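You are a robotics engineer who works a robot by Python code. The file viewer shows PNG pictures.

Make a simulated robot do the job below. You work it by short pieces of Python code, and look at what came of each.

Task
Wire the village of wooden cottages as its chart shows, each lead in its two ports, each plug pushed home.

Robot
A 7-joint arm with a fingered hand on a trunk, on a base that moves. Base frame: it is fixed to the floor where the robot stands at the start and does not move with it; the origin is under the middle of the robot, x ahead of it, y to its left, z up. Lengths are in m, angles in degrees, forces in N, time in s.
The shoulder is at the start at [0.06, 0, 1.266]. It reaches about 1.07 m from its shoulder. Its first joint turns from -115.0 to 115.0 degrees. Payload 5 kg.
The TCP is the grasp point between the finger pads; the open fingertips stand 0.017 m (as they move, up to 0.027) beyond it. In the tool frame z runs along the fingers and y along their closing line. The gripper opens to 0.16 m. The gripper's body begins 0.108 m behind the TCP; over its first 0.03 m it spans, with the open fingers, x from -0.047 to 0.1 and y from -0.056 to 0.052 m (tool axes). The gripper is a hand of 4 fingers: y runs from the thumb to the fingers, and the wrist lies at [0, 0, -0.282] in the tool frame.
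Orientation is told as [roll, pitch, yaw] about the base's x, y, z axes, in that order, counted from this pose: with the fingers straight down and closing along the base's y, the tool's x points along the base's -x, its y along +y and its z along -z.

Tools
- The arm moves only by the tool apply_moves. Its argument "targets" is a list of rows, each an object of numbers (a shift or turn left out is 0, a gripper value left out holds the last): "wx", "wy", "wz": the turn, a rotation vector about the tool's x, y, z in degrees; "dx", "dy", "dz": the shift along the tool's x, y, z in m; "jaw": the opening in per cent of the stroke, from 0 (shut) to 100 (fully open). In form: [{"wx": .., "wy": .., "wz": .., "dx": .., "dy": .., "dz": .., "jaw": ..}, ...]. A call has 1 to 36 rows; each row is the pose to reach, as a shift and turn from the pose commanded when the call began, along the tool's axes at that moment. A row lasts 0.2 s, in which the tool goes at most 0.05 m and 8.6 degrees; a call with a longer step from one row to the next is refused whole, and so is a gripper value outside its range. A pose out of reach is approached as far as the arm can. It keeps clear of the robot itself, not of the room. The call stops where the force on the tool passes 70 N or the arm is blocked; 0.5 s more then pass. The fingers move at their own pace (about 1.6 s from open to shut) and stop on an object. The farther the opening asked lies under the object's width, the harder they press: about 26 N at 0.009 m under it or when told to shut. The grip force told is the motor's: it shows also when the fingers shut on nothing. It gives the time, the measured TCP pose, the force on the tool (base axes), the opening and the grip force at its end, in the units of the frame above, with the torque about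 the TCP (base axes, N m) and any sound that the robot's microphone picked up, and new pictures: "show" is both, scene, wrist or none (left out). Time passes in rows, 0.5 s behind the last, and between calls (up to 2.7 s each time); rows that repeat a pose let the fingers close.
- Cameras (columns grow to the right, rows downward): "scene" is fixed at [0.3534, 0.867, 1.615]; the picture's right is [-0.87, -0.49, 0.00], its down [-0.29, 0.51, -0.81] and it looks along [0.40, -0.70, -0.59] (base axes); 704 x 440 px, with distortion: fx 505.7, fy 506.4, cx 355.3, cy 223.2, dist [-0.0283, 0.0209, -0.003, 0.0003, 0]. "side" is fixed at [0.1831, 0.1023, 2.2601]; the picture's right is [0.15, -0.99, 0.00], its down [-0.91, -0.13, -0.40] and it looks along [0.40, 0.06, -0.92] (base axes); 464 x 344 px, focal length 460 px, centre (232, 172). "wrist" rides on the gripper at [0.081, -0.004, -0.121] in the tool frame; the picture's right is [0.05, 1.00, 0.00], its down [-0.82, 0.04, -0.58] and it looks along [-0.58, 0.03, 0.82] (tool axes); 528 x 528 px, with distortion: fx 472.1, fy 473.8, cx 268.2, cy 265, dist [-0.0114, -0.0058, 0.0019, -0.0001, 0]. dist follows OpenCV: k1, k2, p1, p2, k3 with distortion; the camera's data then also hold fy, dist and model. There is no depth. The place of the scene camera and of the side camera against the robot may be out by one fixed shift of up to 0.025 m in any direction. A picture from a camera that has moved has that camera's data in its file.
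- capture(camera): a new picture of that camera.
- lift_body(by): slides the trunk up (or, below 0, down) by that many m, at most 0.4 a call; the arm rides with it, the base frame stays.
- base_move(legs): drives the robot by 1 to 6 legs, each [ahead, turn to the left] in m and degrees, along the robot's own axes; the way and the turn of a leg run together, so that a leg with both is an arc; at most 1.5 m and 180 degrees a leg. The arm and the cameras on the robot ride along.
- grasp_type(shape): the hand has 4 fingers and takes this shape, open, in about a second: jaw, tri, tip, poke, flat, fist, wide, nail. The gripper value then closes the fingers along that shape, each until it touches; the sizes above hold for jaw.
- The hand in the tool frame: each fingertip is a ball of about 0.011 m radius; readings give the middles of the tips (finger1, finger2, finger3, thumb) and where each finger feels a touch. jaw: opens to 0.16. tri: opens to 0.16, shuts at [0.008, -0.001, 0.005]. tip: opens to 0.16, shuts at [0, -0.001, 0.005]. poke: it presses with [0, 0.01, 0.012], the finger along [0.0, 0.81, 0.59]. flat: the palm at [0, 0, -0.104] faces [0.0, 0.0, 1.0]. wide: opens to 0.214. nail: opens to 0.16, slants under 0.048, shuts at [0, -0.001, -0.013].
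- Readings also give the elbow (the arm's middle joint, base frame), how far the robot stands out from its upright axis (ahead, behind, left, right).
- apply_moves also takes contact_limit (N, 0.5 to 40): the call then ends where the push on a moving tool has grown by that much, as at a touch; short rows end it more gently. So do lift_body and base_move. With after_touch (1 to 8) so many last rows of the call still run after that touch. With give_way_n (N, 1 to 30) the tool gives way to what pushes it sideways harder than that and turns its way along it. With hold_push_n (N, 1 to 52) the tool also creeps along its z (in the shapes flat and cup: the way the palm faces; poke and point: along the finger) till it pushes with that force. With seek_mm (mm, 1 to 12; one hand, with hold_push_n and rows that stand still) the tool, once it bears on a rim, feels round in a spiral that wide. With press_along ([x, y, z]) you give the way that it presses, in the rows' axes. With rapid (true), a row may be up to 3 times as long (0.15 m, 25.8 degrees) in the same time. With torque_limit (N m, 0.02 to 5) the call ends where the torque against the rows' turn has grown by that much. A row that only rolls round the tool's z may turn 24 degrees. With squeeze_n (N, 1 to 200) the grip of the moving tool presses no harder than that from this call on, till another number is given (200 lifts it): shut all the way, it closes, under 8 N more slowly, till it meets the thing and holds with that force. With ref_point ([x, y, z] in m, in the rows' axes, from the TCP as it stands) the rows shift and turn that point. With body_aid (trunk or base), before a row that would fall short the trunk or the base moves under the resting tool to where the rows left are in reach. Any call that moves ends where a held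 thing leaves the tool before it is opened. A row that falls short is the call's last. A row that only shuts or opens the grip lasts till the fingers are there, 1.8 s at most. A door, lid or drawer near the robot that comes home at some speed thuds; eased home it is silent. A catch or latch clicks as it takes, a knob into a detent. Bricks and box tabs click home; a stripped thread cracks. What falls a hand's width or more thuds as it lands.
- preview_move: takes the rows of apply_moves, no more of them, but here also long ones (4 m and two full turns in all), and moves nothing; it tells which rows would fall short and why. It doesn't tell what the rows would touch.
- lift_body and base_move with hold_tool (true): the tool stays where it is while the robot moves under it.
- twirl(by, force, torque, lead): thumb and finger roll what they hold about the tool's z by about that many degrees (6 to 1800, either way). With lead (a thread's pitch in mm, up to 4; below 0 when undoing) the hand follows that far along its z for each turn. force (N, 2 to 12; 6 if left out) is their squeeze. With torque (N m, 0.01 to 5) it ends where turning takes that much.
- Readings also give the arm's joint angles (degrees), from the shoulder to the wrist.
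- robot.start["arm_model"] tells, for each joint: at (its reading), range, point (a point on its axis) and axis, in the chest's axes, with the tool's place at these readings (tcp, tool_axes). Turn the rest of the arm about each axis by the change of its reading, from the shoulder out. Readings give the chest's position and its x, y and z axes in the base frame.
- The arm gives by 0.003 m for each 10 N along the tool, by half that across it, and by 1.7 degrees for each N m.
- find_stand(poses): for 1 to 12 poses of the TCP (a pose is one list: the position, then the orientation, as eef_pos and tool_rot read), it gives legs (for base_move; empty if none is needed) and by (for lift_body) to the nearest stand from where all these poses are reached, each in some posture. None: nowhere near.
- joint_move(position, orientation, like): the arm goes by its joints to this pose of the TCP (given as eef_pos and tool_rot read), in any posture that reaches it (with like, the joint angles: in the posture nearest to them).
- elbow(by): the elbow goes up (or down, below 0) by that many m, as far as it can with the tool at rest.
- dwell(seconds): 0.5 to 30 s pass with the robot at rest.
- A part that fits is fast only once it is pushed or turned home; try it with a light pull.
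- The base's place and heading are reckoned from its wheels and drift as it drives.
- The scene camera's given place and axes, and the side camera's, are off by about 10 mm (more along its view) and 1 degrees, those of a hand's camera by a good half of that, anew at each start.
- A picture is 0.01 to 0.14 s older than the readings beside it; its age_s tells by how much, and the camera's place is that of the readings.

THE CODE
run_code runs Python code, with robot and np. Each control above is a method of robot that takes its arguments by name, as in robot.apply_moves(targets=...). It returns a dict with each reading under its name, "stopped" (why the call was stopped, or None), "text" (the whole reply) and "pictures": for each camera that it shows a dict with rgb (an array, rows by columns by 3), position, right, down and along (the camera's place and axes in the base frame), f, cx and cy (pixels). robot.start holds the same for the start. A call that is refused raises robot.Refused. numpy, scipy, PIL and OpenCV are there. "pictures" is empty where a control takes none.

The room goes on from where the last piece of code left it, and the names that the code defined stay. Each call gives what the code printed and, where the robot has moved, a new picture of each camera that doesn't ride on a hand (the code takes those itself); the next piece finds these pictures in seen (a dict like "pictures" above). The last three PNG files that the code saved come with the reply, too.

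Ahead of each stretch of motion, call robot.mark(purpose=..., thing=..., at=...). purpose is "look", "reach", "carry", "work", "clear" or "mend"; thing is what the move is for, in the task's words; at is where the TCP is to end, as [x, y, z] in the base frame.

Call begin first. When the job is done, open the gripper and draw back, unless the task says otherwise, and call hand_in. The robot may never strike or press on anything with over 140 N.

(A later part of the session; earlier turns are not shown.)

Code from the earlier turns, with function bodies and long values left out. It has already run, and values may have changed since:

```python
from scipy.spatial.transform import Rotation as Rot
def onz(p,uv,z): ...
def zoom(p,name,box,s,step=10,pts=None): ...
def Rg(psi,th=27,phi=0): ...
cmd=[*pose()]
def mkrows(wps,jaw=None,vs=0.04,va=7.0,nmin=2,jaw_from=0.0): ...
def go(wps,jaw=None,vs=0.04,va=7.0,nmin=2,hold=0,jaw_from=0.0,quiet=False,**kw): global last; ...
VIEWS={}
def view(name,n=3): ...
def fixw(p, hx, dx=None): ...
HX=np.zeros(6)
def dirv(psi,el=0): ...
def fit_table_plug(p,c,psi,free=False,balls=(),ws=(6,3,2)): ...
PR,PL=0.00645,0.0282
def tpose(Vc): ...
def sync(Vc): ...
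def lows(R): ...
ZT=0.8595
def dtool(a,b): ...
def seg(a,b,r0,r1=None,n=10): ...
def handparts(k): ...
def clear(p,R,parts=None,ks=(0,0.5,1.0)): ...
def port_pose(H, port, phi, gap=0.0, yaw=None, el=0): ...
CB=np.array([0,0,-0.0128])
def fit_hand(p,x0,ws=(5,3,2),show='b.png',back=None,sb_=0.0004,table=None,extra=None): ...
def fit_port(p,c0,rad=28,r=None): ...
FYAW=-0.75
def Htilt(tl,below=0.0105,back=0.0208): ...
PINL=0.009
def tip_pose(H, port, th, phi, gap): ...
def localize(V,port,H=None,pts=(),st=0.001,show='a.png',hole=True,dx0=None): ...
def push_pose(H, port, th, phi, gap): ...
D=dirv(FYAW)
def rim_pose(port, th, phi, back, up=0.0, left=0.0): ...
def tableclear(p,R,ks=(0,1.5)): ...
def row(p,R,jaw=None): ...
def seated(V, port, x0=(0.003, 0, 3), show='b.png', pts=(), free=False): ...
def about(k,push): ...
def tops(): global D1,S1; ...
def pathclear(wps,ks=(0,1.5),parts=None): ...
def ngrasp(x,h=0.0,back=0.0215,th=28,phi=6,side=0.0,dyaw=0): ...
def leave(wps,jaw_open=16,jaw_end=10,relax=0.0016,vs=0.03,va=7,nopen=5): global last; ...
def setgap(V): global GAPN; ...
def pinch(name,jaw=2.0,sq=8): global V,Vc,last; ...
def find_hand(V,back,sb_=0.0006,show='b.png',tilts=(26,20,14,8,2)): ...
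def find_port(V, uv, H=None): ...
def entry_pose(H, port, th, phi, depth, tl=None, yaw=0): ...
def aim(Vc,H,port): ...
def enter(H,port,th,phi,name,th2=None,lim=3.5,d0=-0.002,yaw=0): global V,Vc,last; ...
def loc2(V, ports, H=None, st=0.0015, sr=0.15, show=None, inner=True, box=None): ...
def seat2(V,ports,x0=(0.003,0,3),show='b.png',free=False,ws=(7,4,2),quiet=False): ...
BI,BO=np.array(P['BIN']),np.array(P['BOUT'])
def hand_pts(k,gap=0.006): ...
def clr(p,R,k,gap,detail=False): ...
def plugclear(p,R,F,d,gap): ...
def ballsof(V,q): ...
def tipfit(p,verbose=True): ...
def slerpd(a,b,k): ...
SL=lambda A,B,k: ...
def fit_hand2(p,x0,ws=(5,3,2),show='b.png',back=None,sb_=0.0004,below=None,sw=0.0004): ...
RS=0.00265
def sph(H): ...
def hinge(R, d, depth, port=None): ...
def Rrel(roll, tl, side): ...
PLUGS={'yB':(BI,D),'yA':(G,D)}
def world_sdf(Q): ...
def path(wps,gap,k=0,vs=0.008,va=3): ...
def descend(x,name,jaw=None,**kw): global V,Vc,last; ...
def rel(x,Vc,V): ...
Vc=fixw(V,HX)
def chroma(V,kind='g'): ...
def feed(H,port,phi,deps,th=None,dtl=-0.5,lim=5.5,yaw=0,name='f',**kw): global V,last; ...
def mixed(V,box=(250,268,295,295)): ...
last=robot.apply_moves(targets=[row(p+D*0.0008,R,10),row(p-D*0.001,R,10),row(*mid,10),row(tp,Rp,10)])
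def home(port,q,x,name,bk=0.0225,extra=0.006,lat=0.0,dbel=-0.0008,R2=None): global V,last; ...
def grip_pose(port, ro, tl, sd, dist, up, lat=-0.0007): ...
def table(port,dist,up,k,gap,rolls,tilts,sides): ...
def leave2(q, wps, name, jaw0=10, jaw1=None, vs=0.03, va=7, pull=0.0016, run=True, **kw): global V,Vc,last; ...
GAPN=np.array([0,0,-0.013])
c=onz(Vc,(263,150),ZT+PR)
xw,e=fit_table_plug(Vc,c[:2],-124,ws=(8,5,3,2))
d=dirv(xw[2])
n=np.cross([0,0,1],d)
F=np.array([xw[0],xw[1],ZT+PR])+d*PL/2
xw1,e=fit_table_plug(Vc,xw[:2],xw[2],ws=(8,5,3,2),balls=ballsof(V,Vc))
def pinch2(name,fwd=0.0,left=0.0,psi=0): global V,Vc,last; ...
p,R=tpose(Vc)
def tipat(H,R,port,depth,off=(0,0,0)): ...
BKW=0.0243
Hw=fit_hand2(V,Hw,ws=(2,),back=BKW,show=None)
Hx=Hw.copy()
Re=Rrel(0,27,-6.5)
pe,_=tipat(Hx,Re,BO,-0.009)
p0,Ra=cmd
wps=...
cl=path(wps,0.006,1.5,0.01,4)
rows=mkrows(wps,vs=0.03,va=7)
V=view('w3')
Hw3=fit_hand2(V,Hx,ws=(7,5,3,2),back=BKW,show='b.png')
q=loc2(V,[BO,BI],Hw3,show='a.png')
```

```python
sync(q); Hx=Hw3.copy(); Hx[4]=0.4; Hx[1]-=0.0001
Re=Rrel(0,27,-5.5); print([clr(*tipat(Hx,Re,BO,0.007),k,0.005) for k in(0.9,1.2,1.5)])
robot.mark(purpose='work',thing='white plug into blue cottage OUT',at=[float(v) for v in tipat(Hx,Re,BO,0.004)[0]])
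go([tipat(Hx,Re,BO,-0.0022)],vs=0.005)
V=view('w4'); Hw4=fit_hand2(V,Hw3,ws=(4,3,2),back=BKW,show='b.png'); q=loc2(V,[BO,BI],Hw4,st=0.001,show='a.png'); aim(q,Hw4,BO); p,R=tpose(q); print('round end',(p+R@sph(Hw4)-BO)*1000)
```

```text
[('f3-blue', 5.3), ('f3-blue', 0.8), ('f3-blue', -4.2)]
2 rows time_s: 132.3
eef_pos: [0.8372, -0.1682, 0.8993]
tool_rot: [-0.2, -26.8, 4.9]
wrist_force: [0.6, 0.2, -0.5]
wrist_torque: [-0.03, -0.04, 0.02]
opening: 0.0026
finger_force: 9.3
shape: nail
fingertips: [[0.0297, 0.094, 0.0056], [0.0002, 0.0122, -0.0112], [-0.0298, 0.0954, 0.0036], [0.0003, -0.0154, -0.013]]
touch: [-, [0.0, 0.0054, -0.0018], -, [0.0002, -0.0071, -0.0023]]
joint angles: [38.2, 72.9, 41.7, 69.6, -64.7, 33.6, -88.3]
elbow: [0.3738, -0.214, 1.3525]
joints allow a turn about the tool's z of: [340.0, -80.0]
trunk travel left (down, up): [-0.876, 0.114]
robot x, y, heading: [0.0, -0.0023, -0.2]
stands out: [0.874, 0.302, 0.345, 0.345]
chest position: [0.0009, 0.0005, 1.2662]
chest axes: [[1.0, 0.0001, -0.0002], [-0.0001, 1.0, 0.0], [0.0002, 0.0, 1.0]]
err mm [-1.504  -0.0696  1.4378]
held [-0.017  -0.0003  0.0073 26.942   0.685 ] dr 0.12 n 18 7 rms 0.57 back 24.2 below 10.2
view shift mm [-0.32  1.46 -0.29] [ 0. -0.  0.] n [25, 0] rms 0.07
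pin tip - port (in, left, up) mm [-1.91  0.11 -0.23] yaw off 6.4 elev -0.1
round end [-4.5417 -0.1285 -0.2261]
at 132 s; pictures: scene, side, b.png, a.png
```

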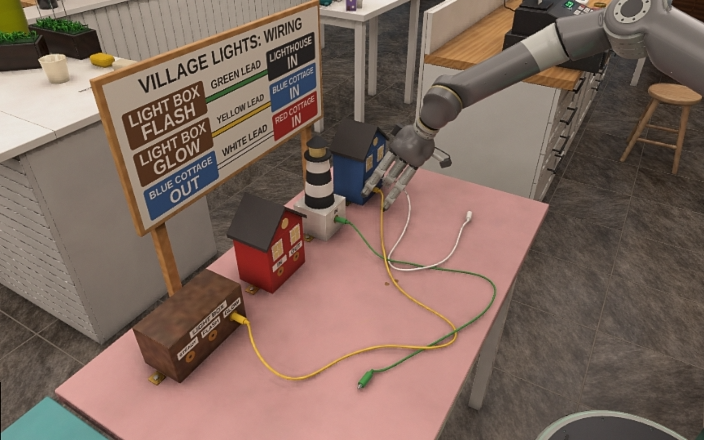

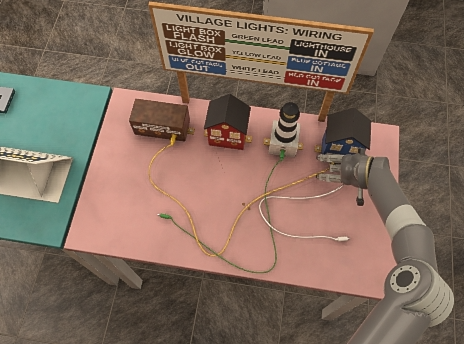

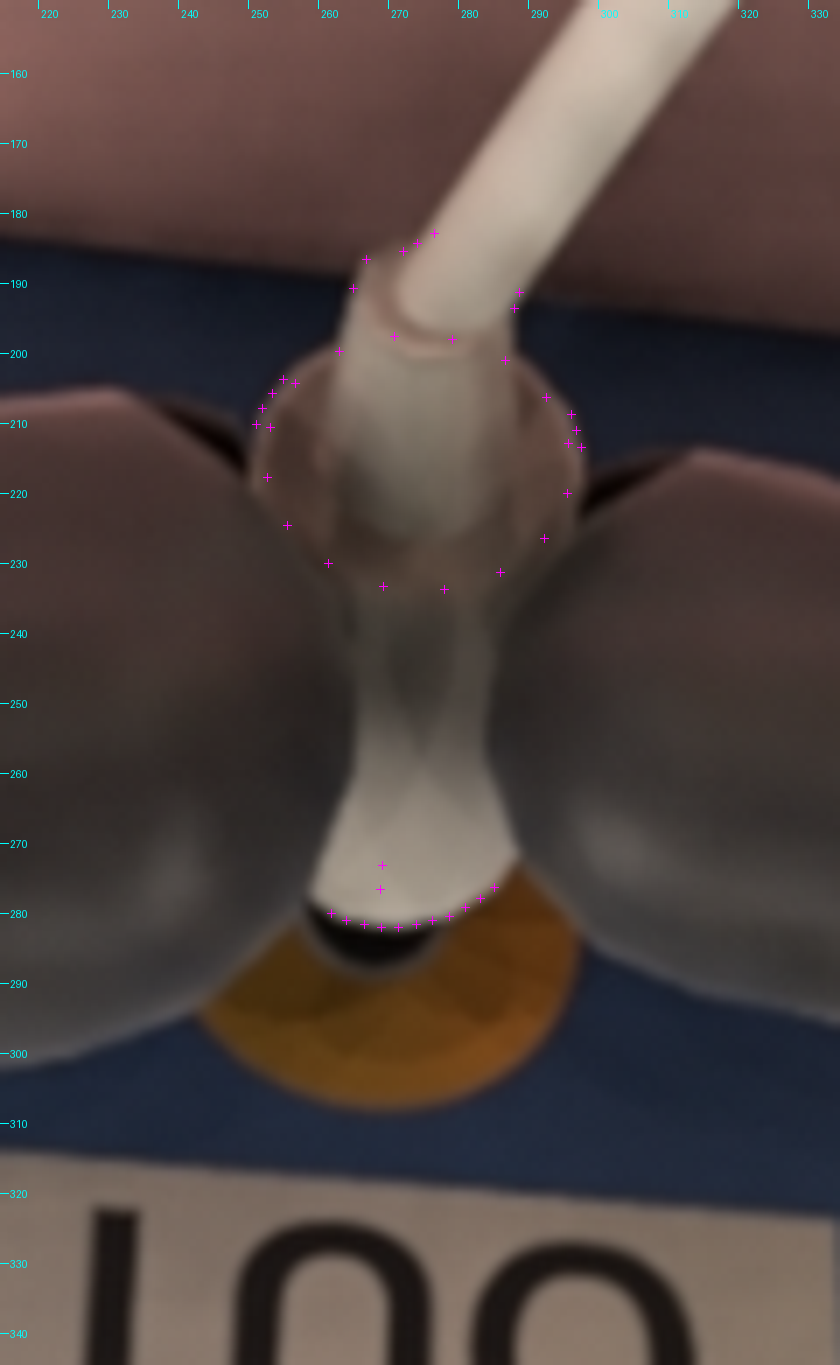

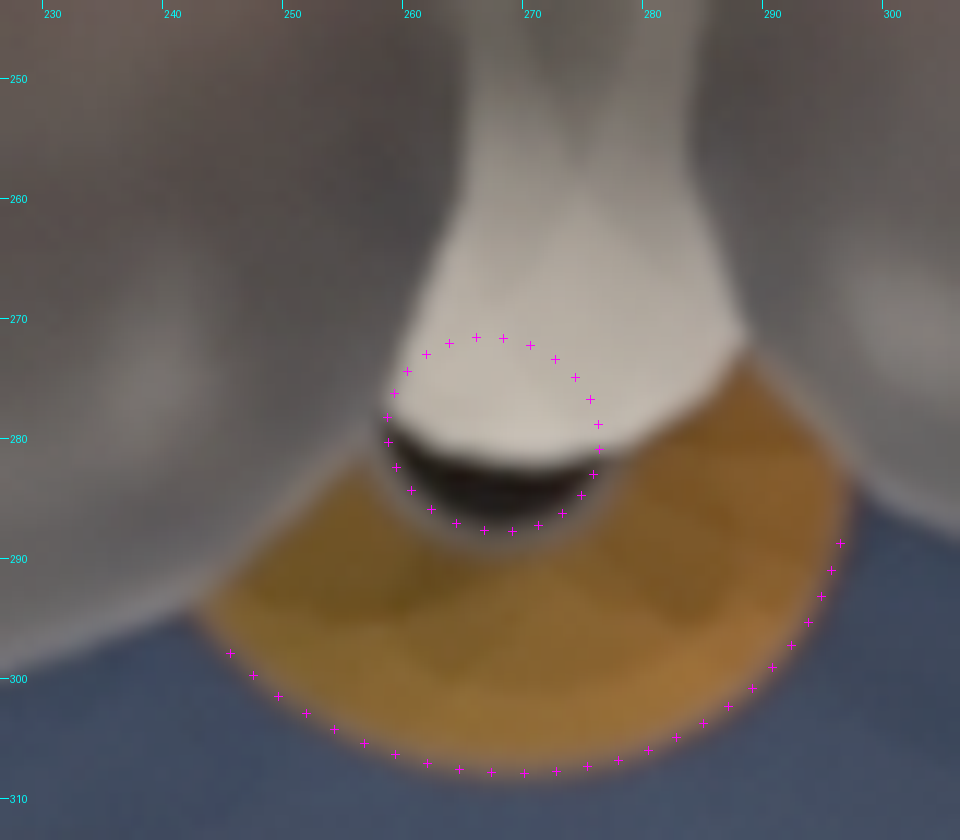

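```python
sync(q); Hx=Hw4.copy(); Hx[4]=0.5
Re=Rrel(-1.5,26.3,-7.2); print([clr(*tipat(Hx,Re,BO,d_),1.45,0.005,True)[:2] for d_ in(0.004,0.007)])
ps=[tipat(Hx,Re,BO,d_,(0,0,z_)) for d_,z_ in((-0.001,0),(0.001,0),(0.0027,0.0002),(0.0038,0.0006),(0.0038,0.0006))]
last=robot.apply_moves(targets=[row(*q_) for q_ in ps],contact_limit=7); print(last['text']); cmd[:]=ps[-1]
V=view('w5'); Hw5=fit_hand2(V,Hw4,ws=(6,4,3,2),back=0.0235,sb_=0.001,below=0.0106,sw=0.001,show='b.png'); q5=loc2(V,[BO,BI],Hw5,st=0.001,show='a.png'); aim(q5,Hw5,BO); p,R=tpose(q5); print('actual - commanded',(p-cmd[0])*1000)
```

```text
[[('f3-blue', 0.9), ('f1-table', 7.4)], [('f3-blue', -1.3), ('f1-table', 7.4)]]
time_s: 133.8
eef_pos: [0.8432, -0.1696, 0.8986]
tool_rot: [-1.9, -26.3, 6.8]
wrist_force: [-2.9, -0.3, 0.2]
wrist_torque: [-0.04, 0.07, 0.01]
opening: 0.0023
finger_force: 19.7
shape: nail
fingertips: [[0.0297, 0.094, 0.0056], [0.0002, 0.0122, -0.0112], [-0.03, 0.0953, 0.0048], [0.0002, -0.0148, -0.0127]]
touch: [-, [0.001, 0.0055, -0.0013], -, [0.0013, -0.0064, -0.0018]]
joint angles: [37.0, 73.1, 41.1, 68.1, -65.2, 34.8, -89.6]
elbow: [0.3794, -0.2076, 1.3511]
joints allow a turn about the tool's z of: [340.0, -80.0]
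trunk travel left (down, up): [-0.876, 0.114]
robot x, y, heading: [0.0, -0.0023, -0.2]
stands out: [0.878, 0.302, 0.345, 0.345]
chest position: [0.0006, 0.0005, 1.2662]
chest axes: [[1.0, 0.0, 0.0001], [0.0, 1.0, 0.0], [-0.0001, 0.0, 1.0]]
held [-0.0159 -0.0007  0.0073 28.1997  0.0284] dr 0.06 n 19 9 rms 0.36 back 23.5 below 10.2
view shift mm [-0.6   1.46 -1.59] [-0. -0. -0.] n [19, 0] rms 0.07
pin tip - port (in, left, up) mm [ 2.2  -0.16 -0.17] yaw off 6.7 elev -1.7
actual - commanded [-0.7326  0.2489 -0.2193]
at 134 s; pictures: scene, side, b.png, a.png
```

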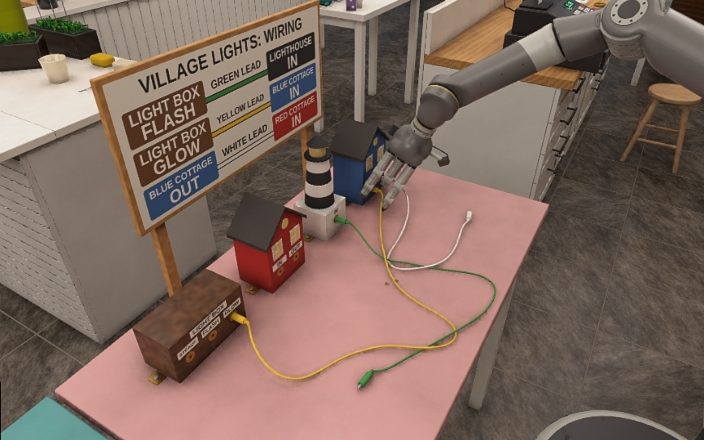

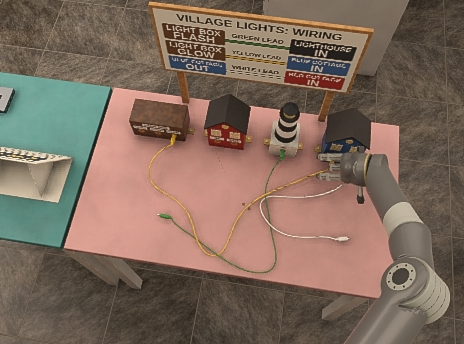

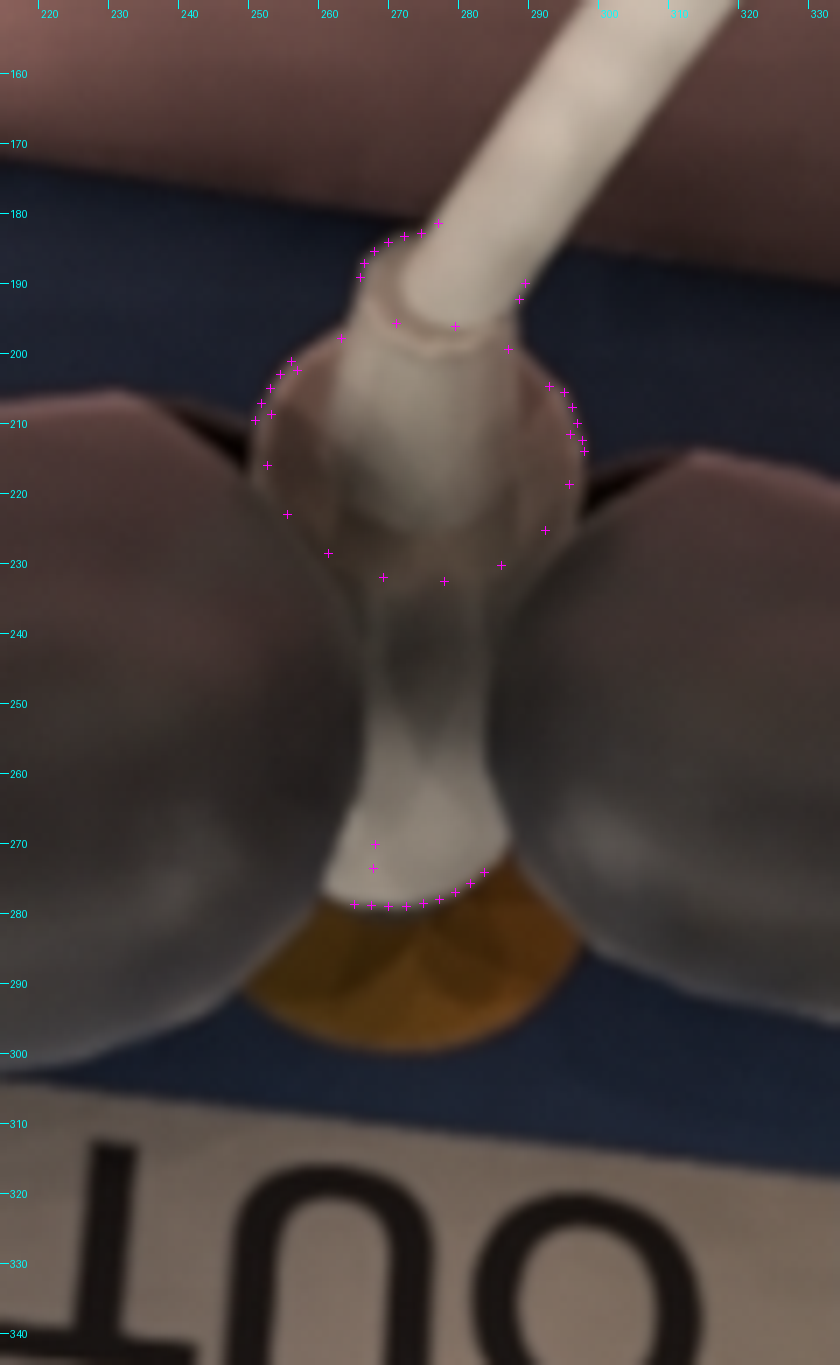

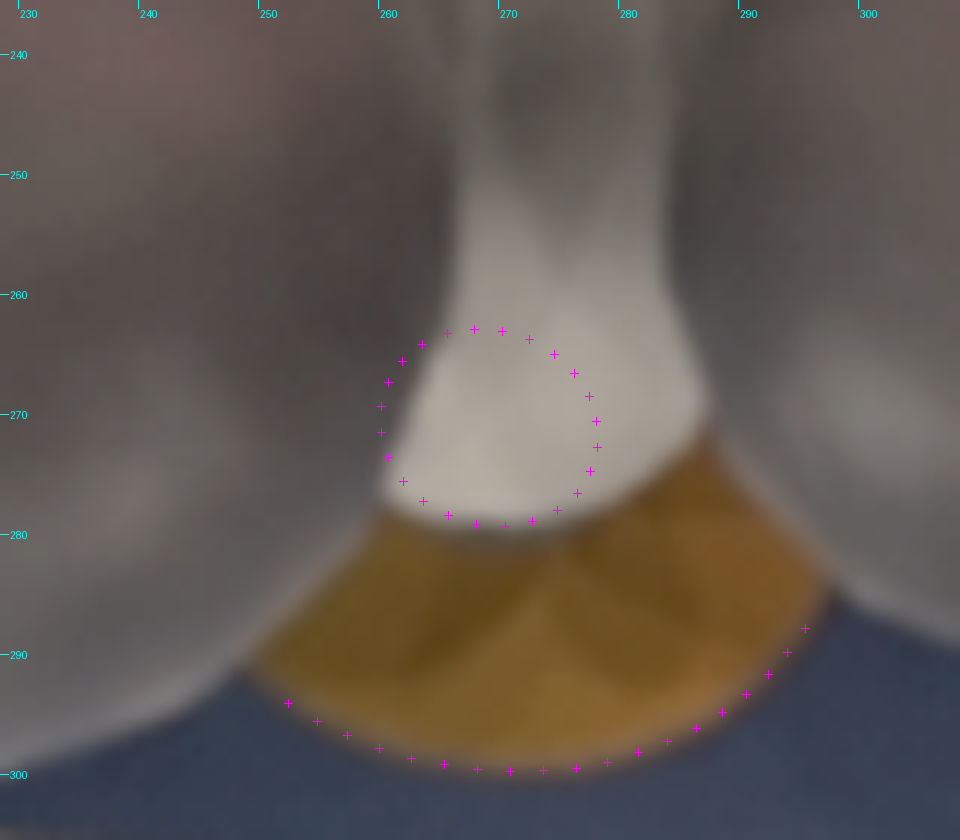

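```python
c0=cmd[0].copy()
ps=[(c0+D*s_+[0,0,z_],cmd[1]) for s_,z_ in((0.0014,0.0001),(0.0028,0.0003),(0.004,0.0005))]
last=robot.apply_moves(targets=[row(*q_) for q_ in ps],contact_limit=9); print(last['text']); cmd[:]=ps[-1]
V=view('w6'); Hw6=fit_hand2(V,Hw5,ws=(7,5,3,2),back=0.022,sb_=0.002,below=0.0108,sw=0.0005,show='b.png'); q6=loc2(V,[BO,BI],Hw6,st=0.001,show='a.png'); aim(q6,Hw6,BO); p,R=tpose(q6); print('actual - commanded',(p-cmd[0])*1000)
```

```text
time_s: 134.8
eef_pos: [0.8449, -0.169, 0.9006]
tool_rot: [-1.8, -26.0, 6.8]
wrist_force: [-9.1, 1.0, 0.1]
wrist_torque: [-0.03, -0.02, 0.14]
opening: 0.002
finger_force: 20.1
shape: nail
fingertips: [[0.0297, 0.094, 0.0056], [-0.0007, 0.0134, -0.011], [-0.03, 0.0953, 0.0048], [0.0002, -0.0148, -0.0127]]
touch: [-, [0.0007, 0.0039, -0.0024], [-0.0348, 0.0867, 0.0073], [0.0015, -0.0074, -0.0016]]
joint angles: [36.8, 73.5, 41.4, 67.1, -64.9, 35.7, -90.8]
elbow: [0.379, -0.2059, 1.3477]
joints allow a turn about the tool's z of: [340.0, -80.0]
trunk travel left (down, up): [-0.876, 0.114]
robot x, y, heading: [-0.0001, -0.0023, -0.2]
stands out: [0.879, 0.302, 0.345, 0.345]
chest position: [-0.0021, 0.0006, 1.2666]
chest axes: [[1.0, 0.0, 0.0006], [0.0, 1.0, 0.0], [-0.0006, 0.0, 1.0]]
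held [-0.0162 -0.0004  0.0077 27.997   0.3186] dr 0.07 n 20 9 rms 0.43 back 23.9 below 10.5
view shift mm [-0.58  0.89 -1.85] [-0. -0. -0.] n [18, 0] rms 0.11
pin tip - port (in, left, up) mm [ 2.51 -0.28  0.25] yaw off 7.2 elev -1.9
actual - commanded [-4.8062 -0.2744  0.119 ]
at 135 s; pictures: scene, side, b.png, a.png
```

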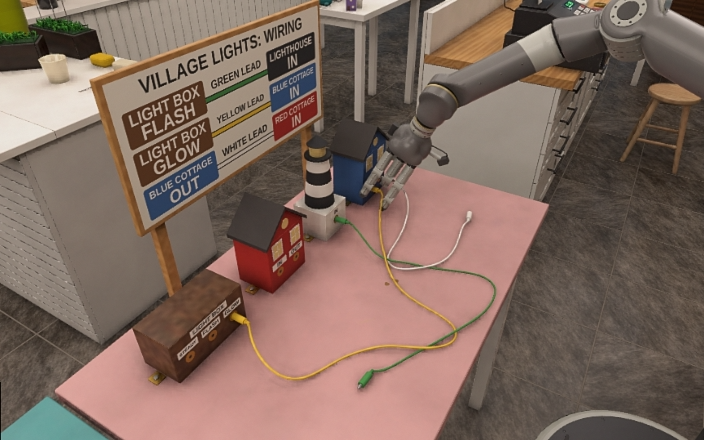

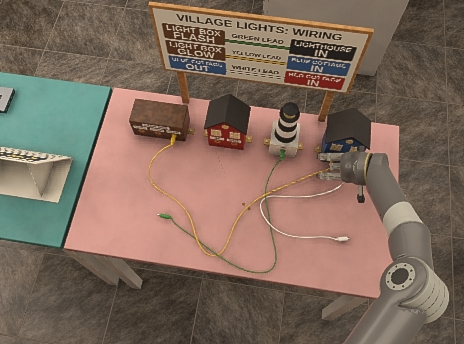

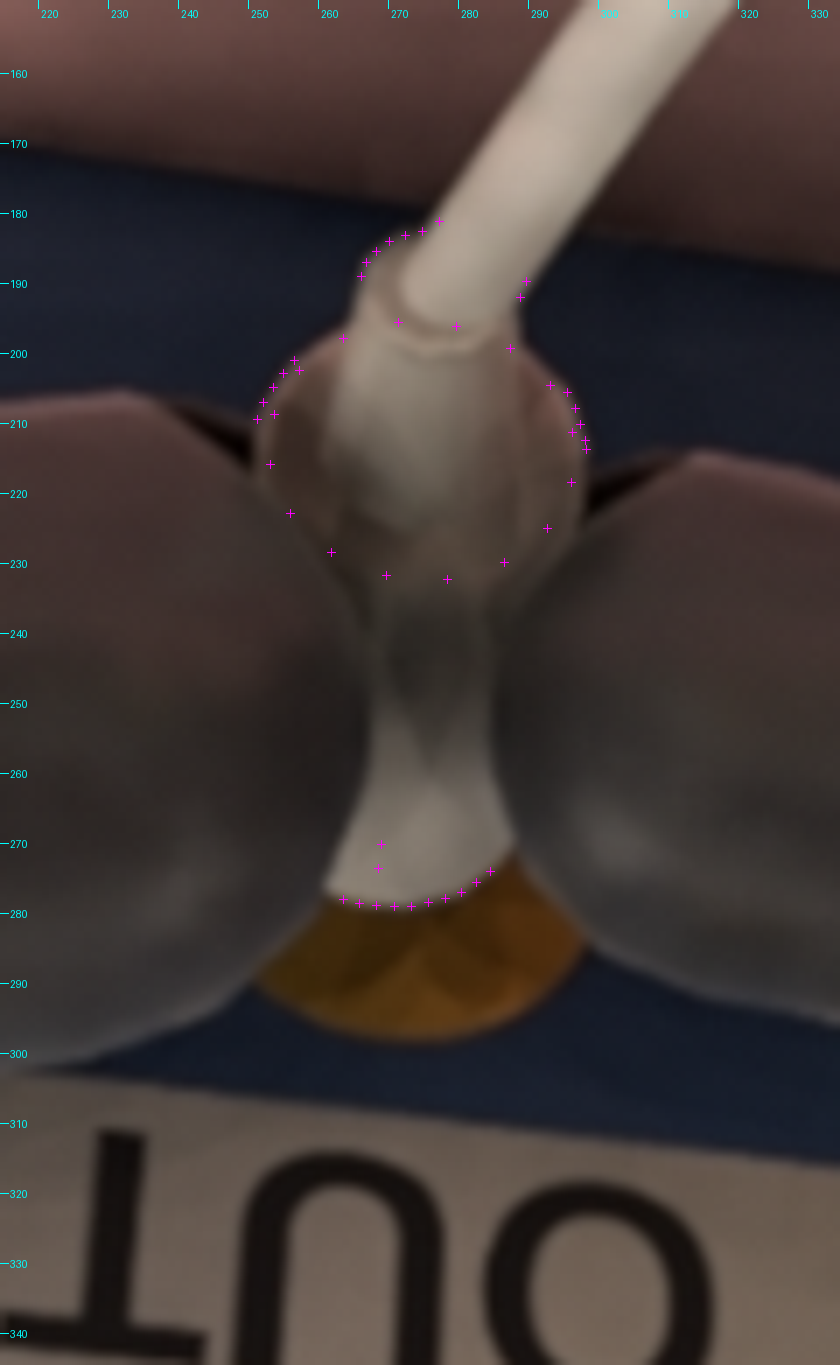

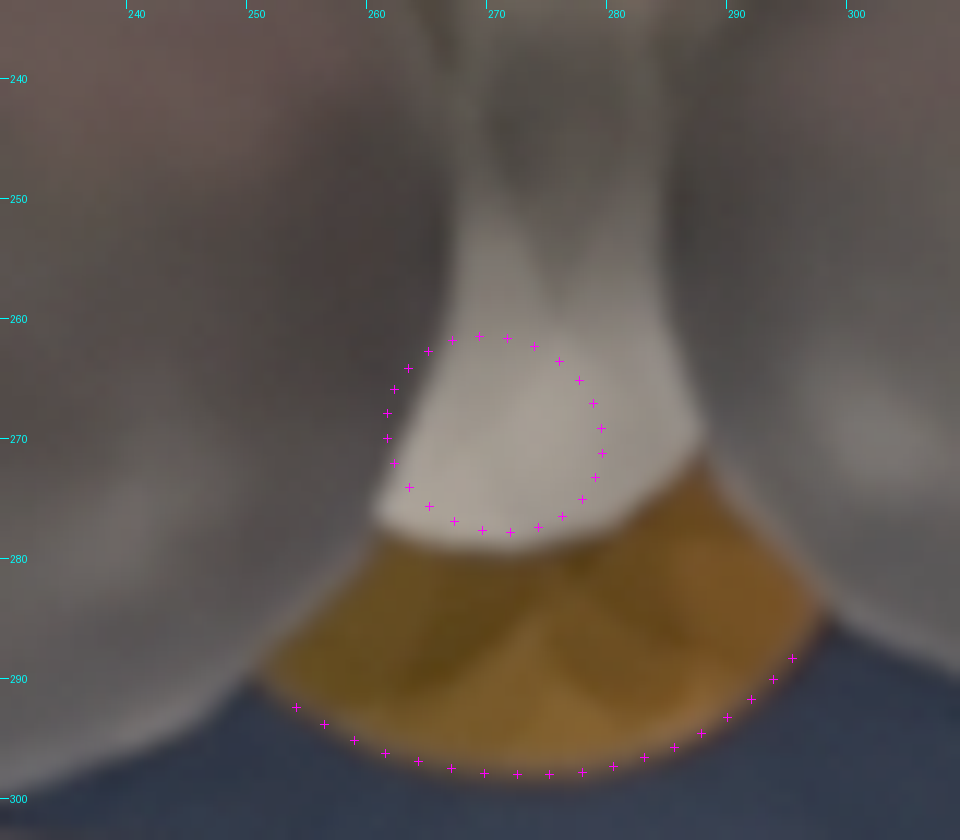

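```python
c0=cmd[0].copy()
ps=[(c0+[0,y_,0],cmd[1]) for y_ in(0.0012,0.0024)]
last=robot.apply_moves(targets=[row(*q_) for q_ in ps],contact_limit=8); print(last['text']); cmd[:]=ps[-1]
V=view('w7'); Hw7=fit_hand2(V,Hw6,ws=(7,5,3,2),back=0.022,sb_=0.002,below=0.0108,sw=0.0005,show='b.png'); q7=loc2(V,[BO,BI],Hw7,st=0.001,show='a.png'); aim(q7,Hw7,BO); p,R=tpose(q7); print('actual - commanded',(p-cmd[0])*1000)
```

```text
time_s: 135.5
eef_pos: [0.8452, -0.1686, 0.9007]
tool_rot: [-1.8, -26.0, 6.7]
wrist_force: [-9.0, -1.3, -0.4]
wrist_torque: [-0.02, -0.03, 0.01]
opening: 0.002
finger_force: 20.3
shape: nail
fingertips: [[0.0297, 0.094, 0.0056], [0.0002, 0.0122, -0.0096], [-0.03, 0.0953, 0.0048], [0.0002, -0.0148, -0.0127]]
touch: [-, [0.0011, 0.0046, -0.0019], [-0.0354, 0.0863, 0.0073], [0.0004, -0.0071, -0.002]]
joint angles: [36.6, 73.4, 41.2, 67.2, -65.0, 35.6, -90.3]
elbow: [0.3797, -0.205, 1.3497]
joints allow a turn about the tool's z of: [340.0, -80.0]
trunk travel left (down, up): [-0.876, 0.114]
robot x, y, heading: [0.0, -0.0023, -0.2]
stands out: [0.88, 0.302, 0.345, 0.345]
chest position: [-0.0021, 0.0004, 1.2666]
chest axes: [[1.0, -0.0003, 0.0006], [0.0003, 1.0, 0.0002], [-0.0006, -0.0002, 1.0]]
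held [-0.0161 -0.0006  0.0077 28.0887 -0.2019] dr 0.07 n 18 9 rms 0.43 back 23.8 below 10.5
view shift mm [-0.39  0.48 -0.74] [-0. -0.  0.] n [19, 0] rms 0.11
pin tip - port (in, left, up) mm [ 3.49 -0.09 -0.05] yaw off 6.4 elev -1.9
actual - commanded [-3.7566 -2.1058 -0.2036]
at 136 s; pictures: scene, side, b.png, a.png
```

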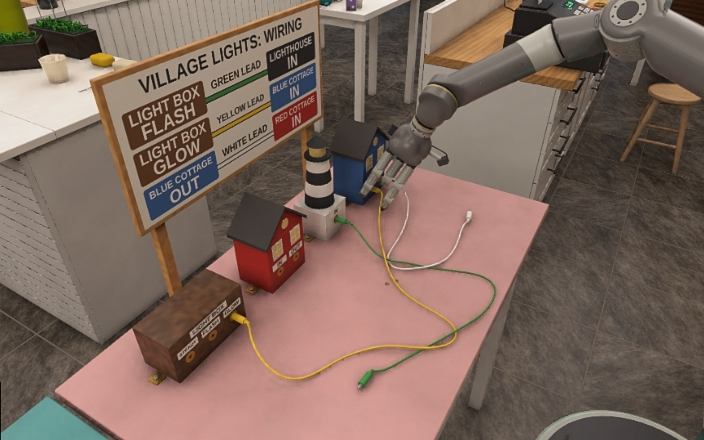

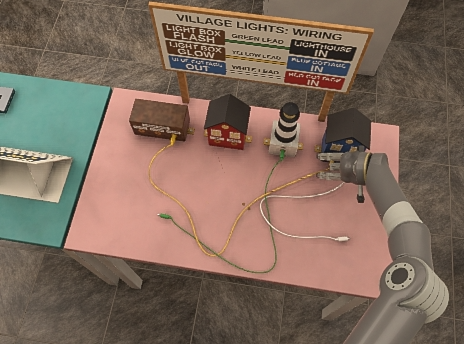

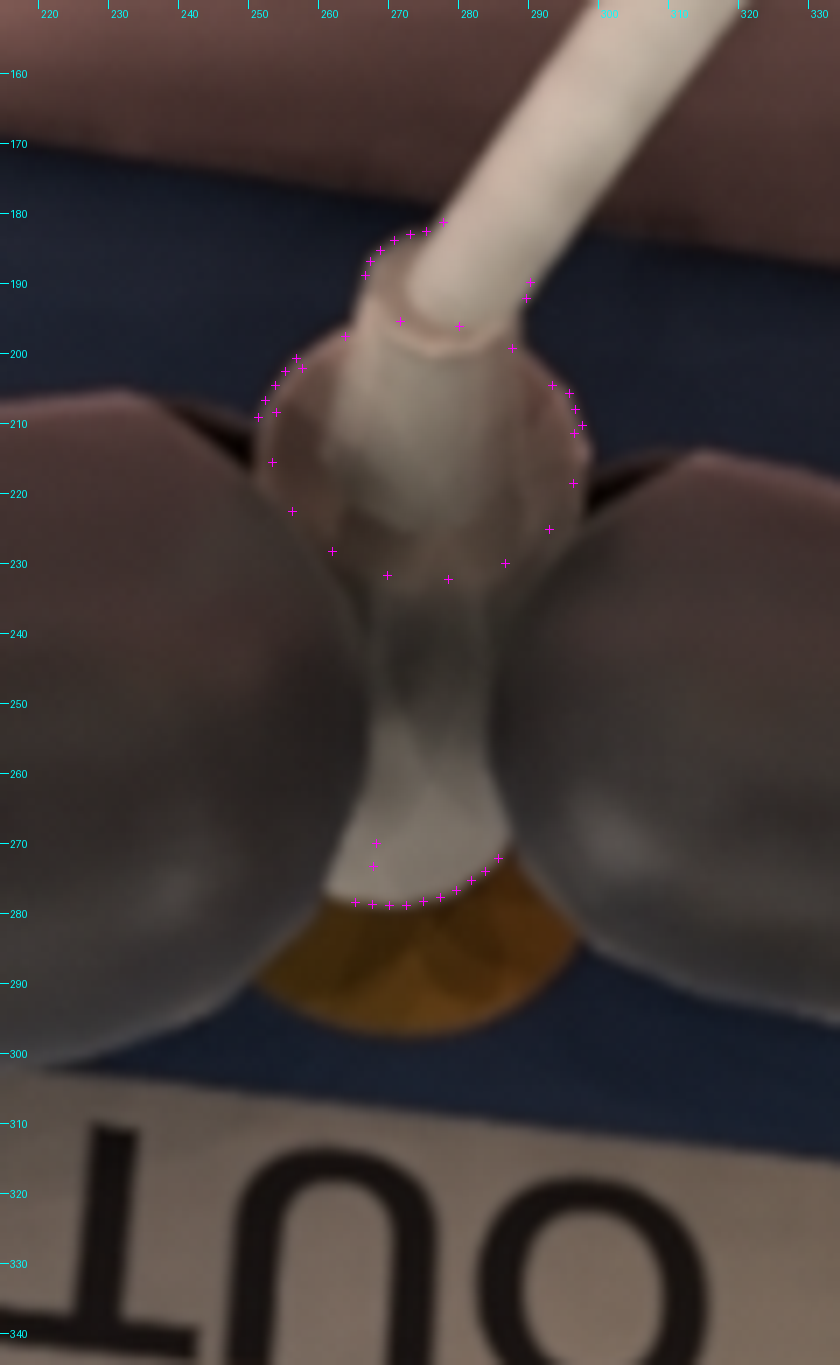

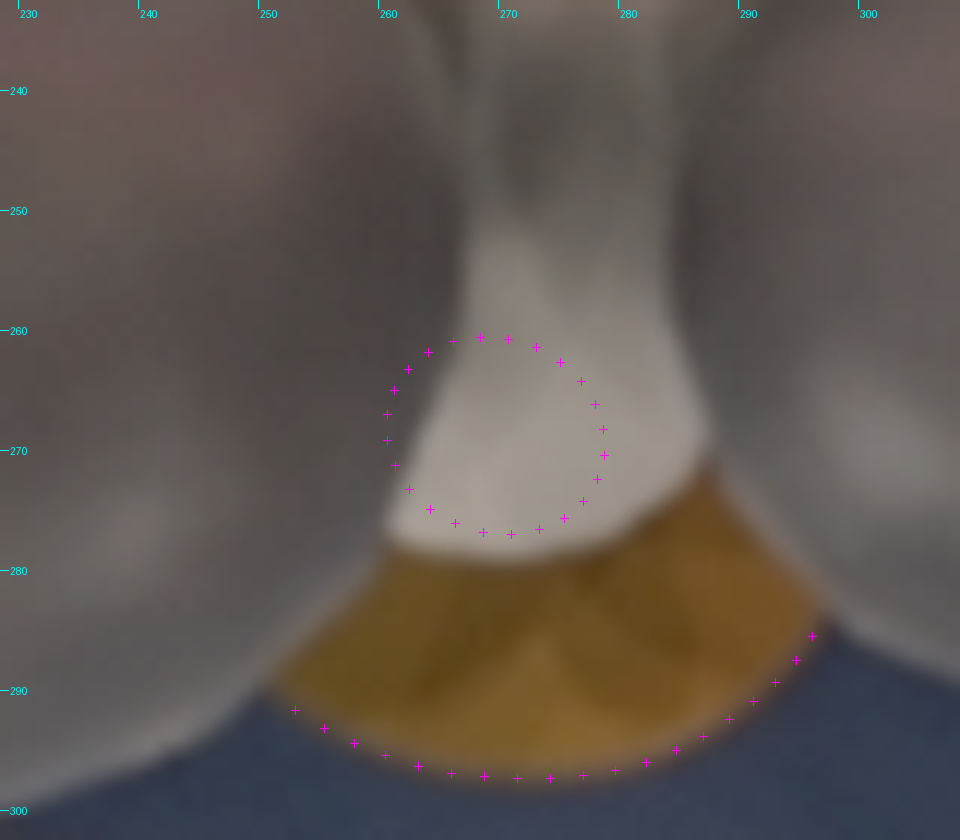

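```python
p,R=tpose(q7); cmd[:]=[p+np.array([0.0042,0.0016,0.0002]),R]
dW=dirv(FYAW+4,4); cW=BO+D*0.004-dW*(PINL+0.0228)
Rp=Rrel(11,30,-10); tp=cW+[0,0,0.001]-Rp@(CB+[0,-0.0005,0])
pa=p+np.array([-0.0008,0,0]); pb=0.5*(p+tp)+np.array([-0.0015,0,0.001]); Rb=SL(R,Rp,0.5)
print([clr(*a,0,0.016) for a in((pa,R),(pb,Rb),(tp,Rp))],[clr(*a,0.7,0.012) for a in((pa,R),(pb,Rb),(tp,Rp))],(tp-p)*1000)
robot.mark(purpose='work',thing='push white plug home in blue cottage OUT',at=[float(v) for v in tp+D*0.005])
last=robot.apply_moves(targets=[row(p+np.array([0.0006,0.0003,0]),R),row(p,R,10),row(pa,R,10),row(pb,Rb,10),row(tp,Rp,10)]); print(last['text']); cmd[:]=[tp,Rp]
V=view('w8'); q8,x8,H8=seat2(V,[BO,BI],(0.004,2,5),show='b.png')
```

```text
[('f2-yB', 8.0), ('f2-yB', 8.0), ('f2-yB', 6.8)] [('f2-yB', 9.4), ('f2-yB', 9.3), ('f2-yB', 8.1)] [  1.8401   4.0548 -11.8283]
time_s: 137.6
eef_pos: [0.846, -0.1657, 0.8883]
tool_rot: [12.3, -31.6, 2.9]
wrist_force: [-0.2, 0.3, 0.7]
wrist_torque: [-0.04, 0.0, -0.01]
opening: 0.0163
finger_force: 0.0
shape: nail
fingertips: [[0.0299, 0.1245, -0.015], [-0.0006, 0.0196, -0.0114], [-0.0296, 0.1251, -0.0151], [-0.0001, -0.0211, -0.0141]]
joint angles: [46.5, 82.6, 54.3, 64.9, -57.5, 35.3, -108.1]
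elbow: [0.3472, -0.2586, 1.295]
joints allow a turn about the tool's z of: [350.0, -70.0]
trunk travel left (down, up): [-0.876, 0.114]
robot x, y, heading: [0.0, -0.0023, -0.2]
stands out: [0.866, 0.302, 0.345, 0.345]
chest position: [-0.0001, -0.0002, 1.2673]
chest axes: [[1.0, 0.0001, 0.0], [-0.0001, 1.0, 0.0], [0.0, 0.0, 1.0]]
view shift mm [ 0.16  0.56 -1.  ] [ 0.    0.   -0.01] n [38, 0] rms 0.24
pin in mm 3.71 yaw 3.8 elev 0.6 off [0. 0.] n 59 9 rms 0.75 pads at [-28.5  -1.   -0.4] gap 16.4 | in hand tilt 30.5 side -6.3 back 23.2 below -0.3
at 138 s; pictures: scene, side, b.png
```

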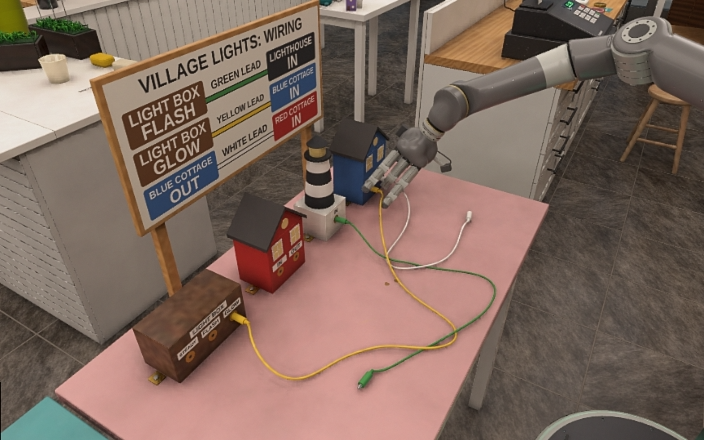

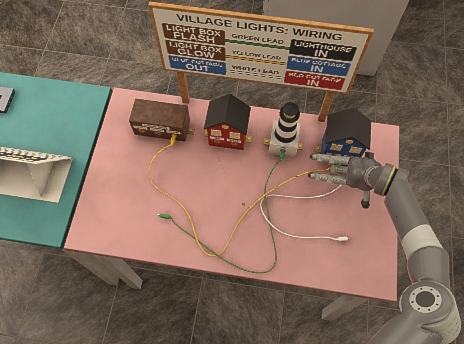

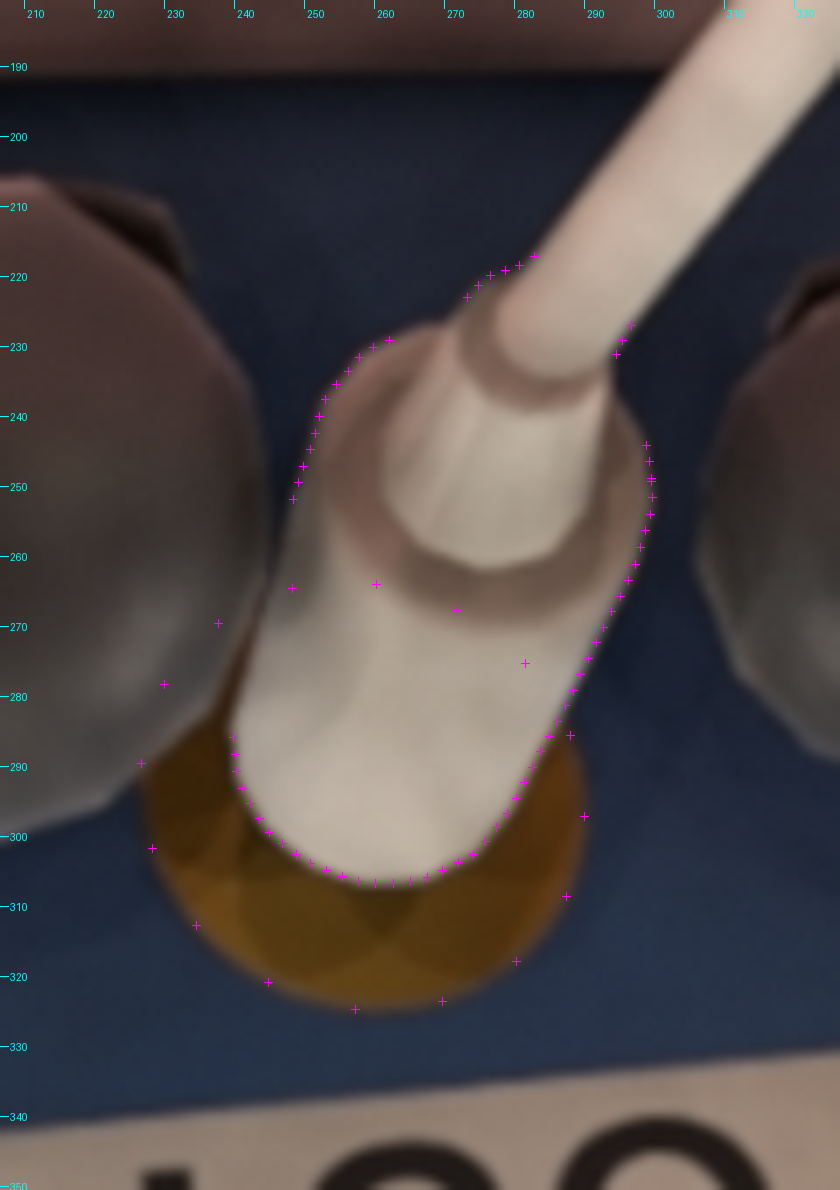

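```python
def home(port,q,x,name,bk=0.0225,extra=0.006,lat=0.0,dbel=0.0,krot=0.9,khand=1.0,shift=True):
    global last,V
    sync(q); p,R=cmd; d=dirv(FYAW+x[1],x[2]); T=port+D*x[0]
    tf=tipfit(VIEWS[list(VIEWS)[-1]]); gc=CB+[0,(tf[0,1]+0.013+tf[1,1]-0.011)/2-0.0003+lat,dbel]
    pc=T-d*(PINL+bk)-R@gc; print('shift before closing mm',((pc-p)*1000).round(1))
    a=np.cross(d,D); rv=a/np.linalg.norm(a)*np.arcsin(np.linalg.norm(a))*krot; rem=0.009-x[0]+extra
    def about(k,s_):
        Q=Rot.from_rotvec(rv*k).as_matrix(); R2=Rot.from_rotvec(rv*k*khand).as_matrix()@R; return T+Q@(pc+R@gc-T)+D*s_-R2@gc,R2
    ps=[about(0.6,0.0008),about(1,0.0025)]+[about(1,s_) for s_ in np.linspace(0.0025,rem,5)[1:]]
    print('at home',[clr(*about(1,0.009-x[0]+0.001),k,0.008,True)[:3] for k in(0.8,1.5)])
    rows=([row(pc,R)] if shift else [])+[row(pc,R,0),row(pc,R,0)]+[row(*q_) for q_ in ps]
    last=robot.apply_moves(targets=rows,contact_limit=22,squeeze_n=200); print(last['text']); cmd[:]=ps[-1]
    V=view(name)
home(BO,q8,x8,'w9',bk=0.023,extra=0.0068,krot=1.1,khand=0.6,shift=False)
q9,x9,H9=seat2(V,[BO,BI],(0.009,0,0),show='b.png')
```

```text
shift before closing mm [ 0.3 -0.8  0.1]
at home [[('f3-blue', 5.8), ('f2-yB', 5.9), ('th-blue', 8.6)], [('f3-blue', -4.0), ('f2-yB', 5.9), ('th-blue', 8.6)]]
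time_s: 140.1
eef_pos: [0.8531, -0.1645, 0.8882]
tool_rot: [12.7, -30.9, 0.6]
wrist_force: [-14.0, -0.6, 0.8]
wrist_torque: [0.02, -0.23, 0.21]
opening: 0.0078
finger_force: 25.9
shape: nail
fingertips: [[0.0299, 0.095, 0.003], [0.0002, 0.0136, -0.0134], [-0.0302, 0.0974, 0.0027], [0.0002, -0.0161, -0.0153]]
touch: [-, [0.0002, 0.0057, -0.0141], [-0.0361, 0.0876, -0.0071], [-0.0016, -0.0073, -0.0152]]
joint angles: [44.6, 82.6, 53.3, 62.8, -57.1, 35.8, -105.7]
elbow: [0.3555, -0.2489, 1.2964]
joints allow a turn about the tool's z of: [340.0, -70.0]
trunk travel left (down, up): [-0.876, 0.114]
robot x, y, heading: [-0.0001, -0.0023, -0.2]
stands out: [0.885, 0.302, 0.345, 0.345]
chest position: [-0.0012, -0.0005, 1.2665]
chest axes: [[1.0, -0.0001, 0.0009], [0.0001, 1.0, 0.0002], [-0.0009, -0.0002, 1.0]]
heard: snap
view shift mm [ 0.33  0.12 -1.78] [-0.   -0.01 -0.01] n [33, 0] rms 0.37
pin in mm 8.56 yaw 1.2 elev -2.8 off [-0. -0.] n 31 8 rms 0.65 pads at [-20.4   0.7  -1.1] gap 8.4 | in hand tilt 33.1 side -7.2 back 19.7 below -2.7
at 140 s; pictures: scene, side, b.png
```

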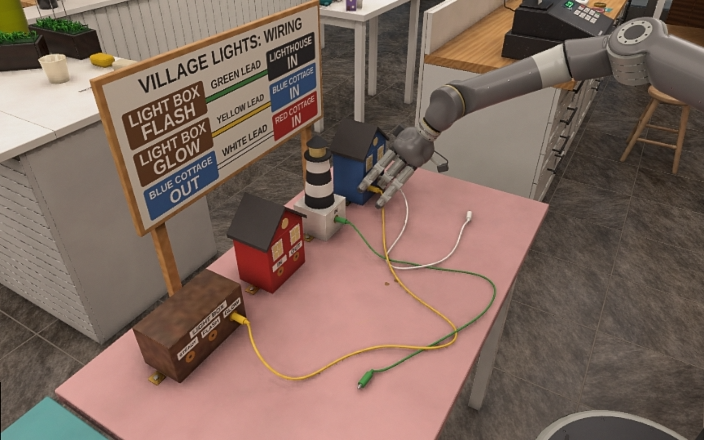

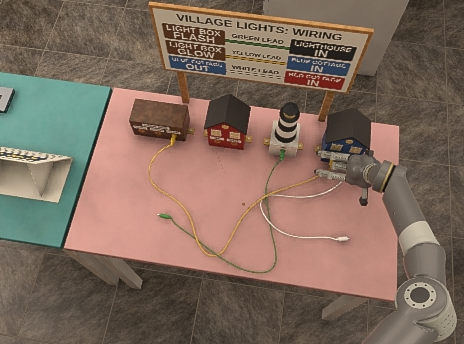

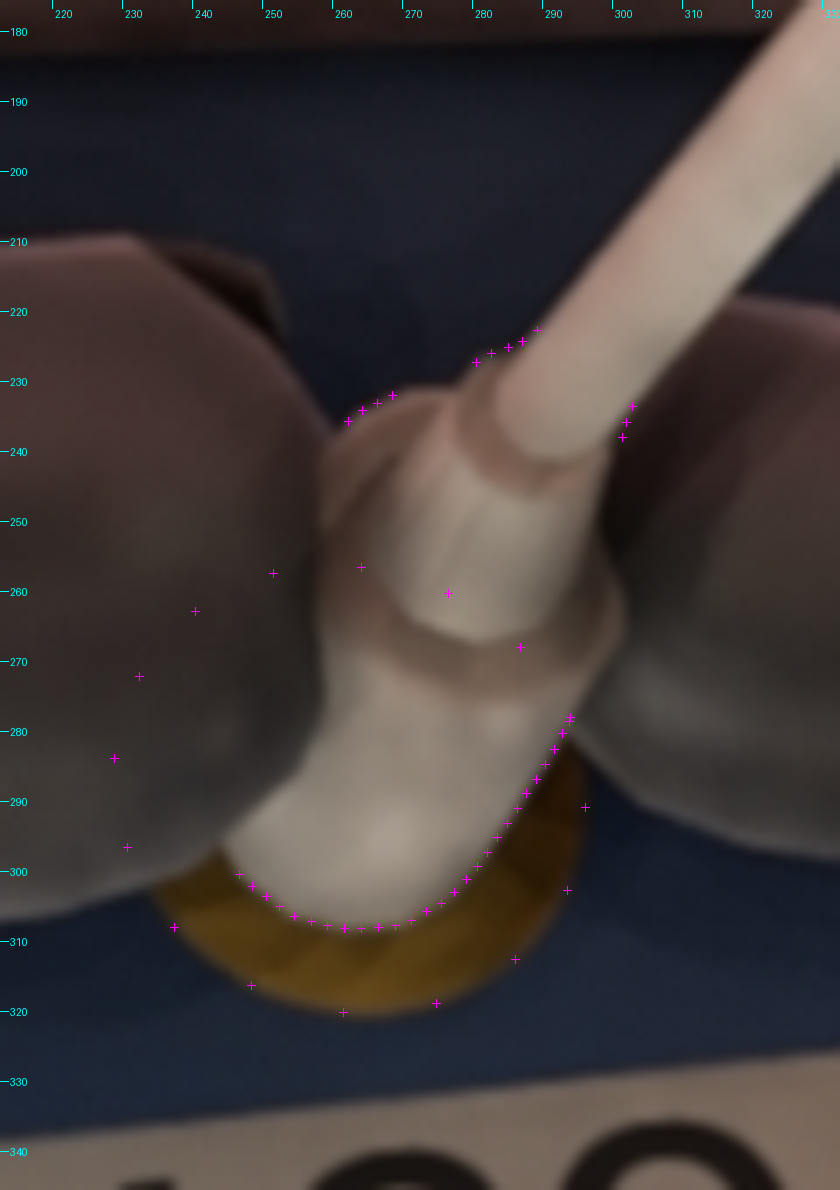

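```python
robot.mark(purpose='work',thing='light pull on white plug in blue cottage OUT',at=[float(v) for v in tpose(q9)[0]])
go([(cmd[0]-D*0.0072,cmd[1])],vs=0.004,hold=2)
V=view('w10'); q10,x10,H10=seat2(V,[BO,BI],(0.009,0,-2),show=None); tops()
PLUGS['wA']=(BO,D)
```

```text
4 rows time_s: 141.1
eef_pos: [0.8528, -0.1645, 0.8896]
tool_rot: [12.6, -30.9, 0.5]
wrist_force: [4.1, -1.5, 1.0]
mean force: [1.96, -0.65, -0.33]
wrist_torque: [-0.04, 0.07, 0.06]
opening: 0.0065
finger_force: 25.9
shape: nail
fingertips: [[0.0299, 0.095, 0.003], [0.0, 0.0129, -0.0122], [-0.0304, 0.0966, 0.0031], [0.0002, -0.0161, -0.0153]]
touch: [-, [0.0002, 0.0065, -0.0143], [-0.0355, 0.0879, -0.005], [-0.0014, -0.0067, -0.0142]]
joint angles: [44.9, 82.0, 52.9, 63.9, -57.2, 35.2, -104.8]
elbow: [0.3553, -0.2495, 1.2986]
joints allow a turn about the tool's z of: [340.0, -70.0]
trunk travel left (down, up): [-0.876, 0.114]
robot x, y, heading: [0.0001, -0.0023, -0.2]
stands out: [0.884, 0.302, 0.345, 0.345]
chest position: [0.001, 0.0003, 1.266]
chest axes: [[1.0, 0.0001, -0.0005], [-0.0001, 1.0, 0.0002], [0.0005, -0.0002, 1.0]]
err mm [ 1.6021 -1.2587  1.3032]
view shift mm [ 0.19  0.4  -0.76] [-0.   -0.   -0.01] n [30, 0] rms 0.19
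pin in mm 8.45 yaw 0.9 elev -2.9 off [-0. -0.] n 29 9 rms 0.74 pads at [-22.   -0.2  -0.6] gap 6.8 | in hand tilt 33.0 side -7.4 back 21.5 below -2.1
at 141 s; pictures: scene, side, a.png, b.png
```

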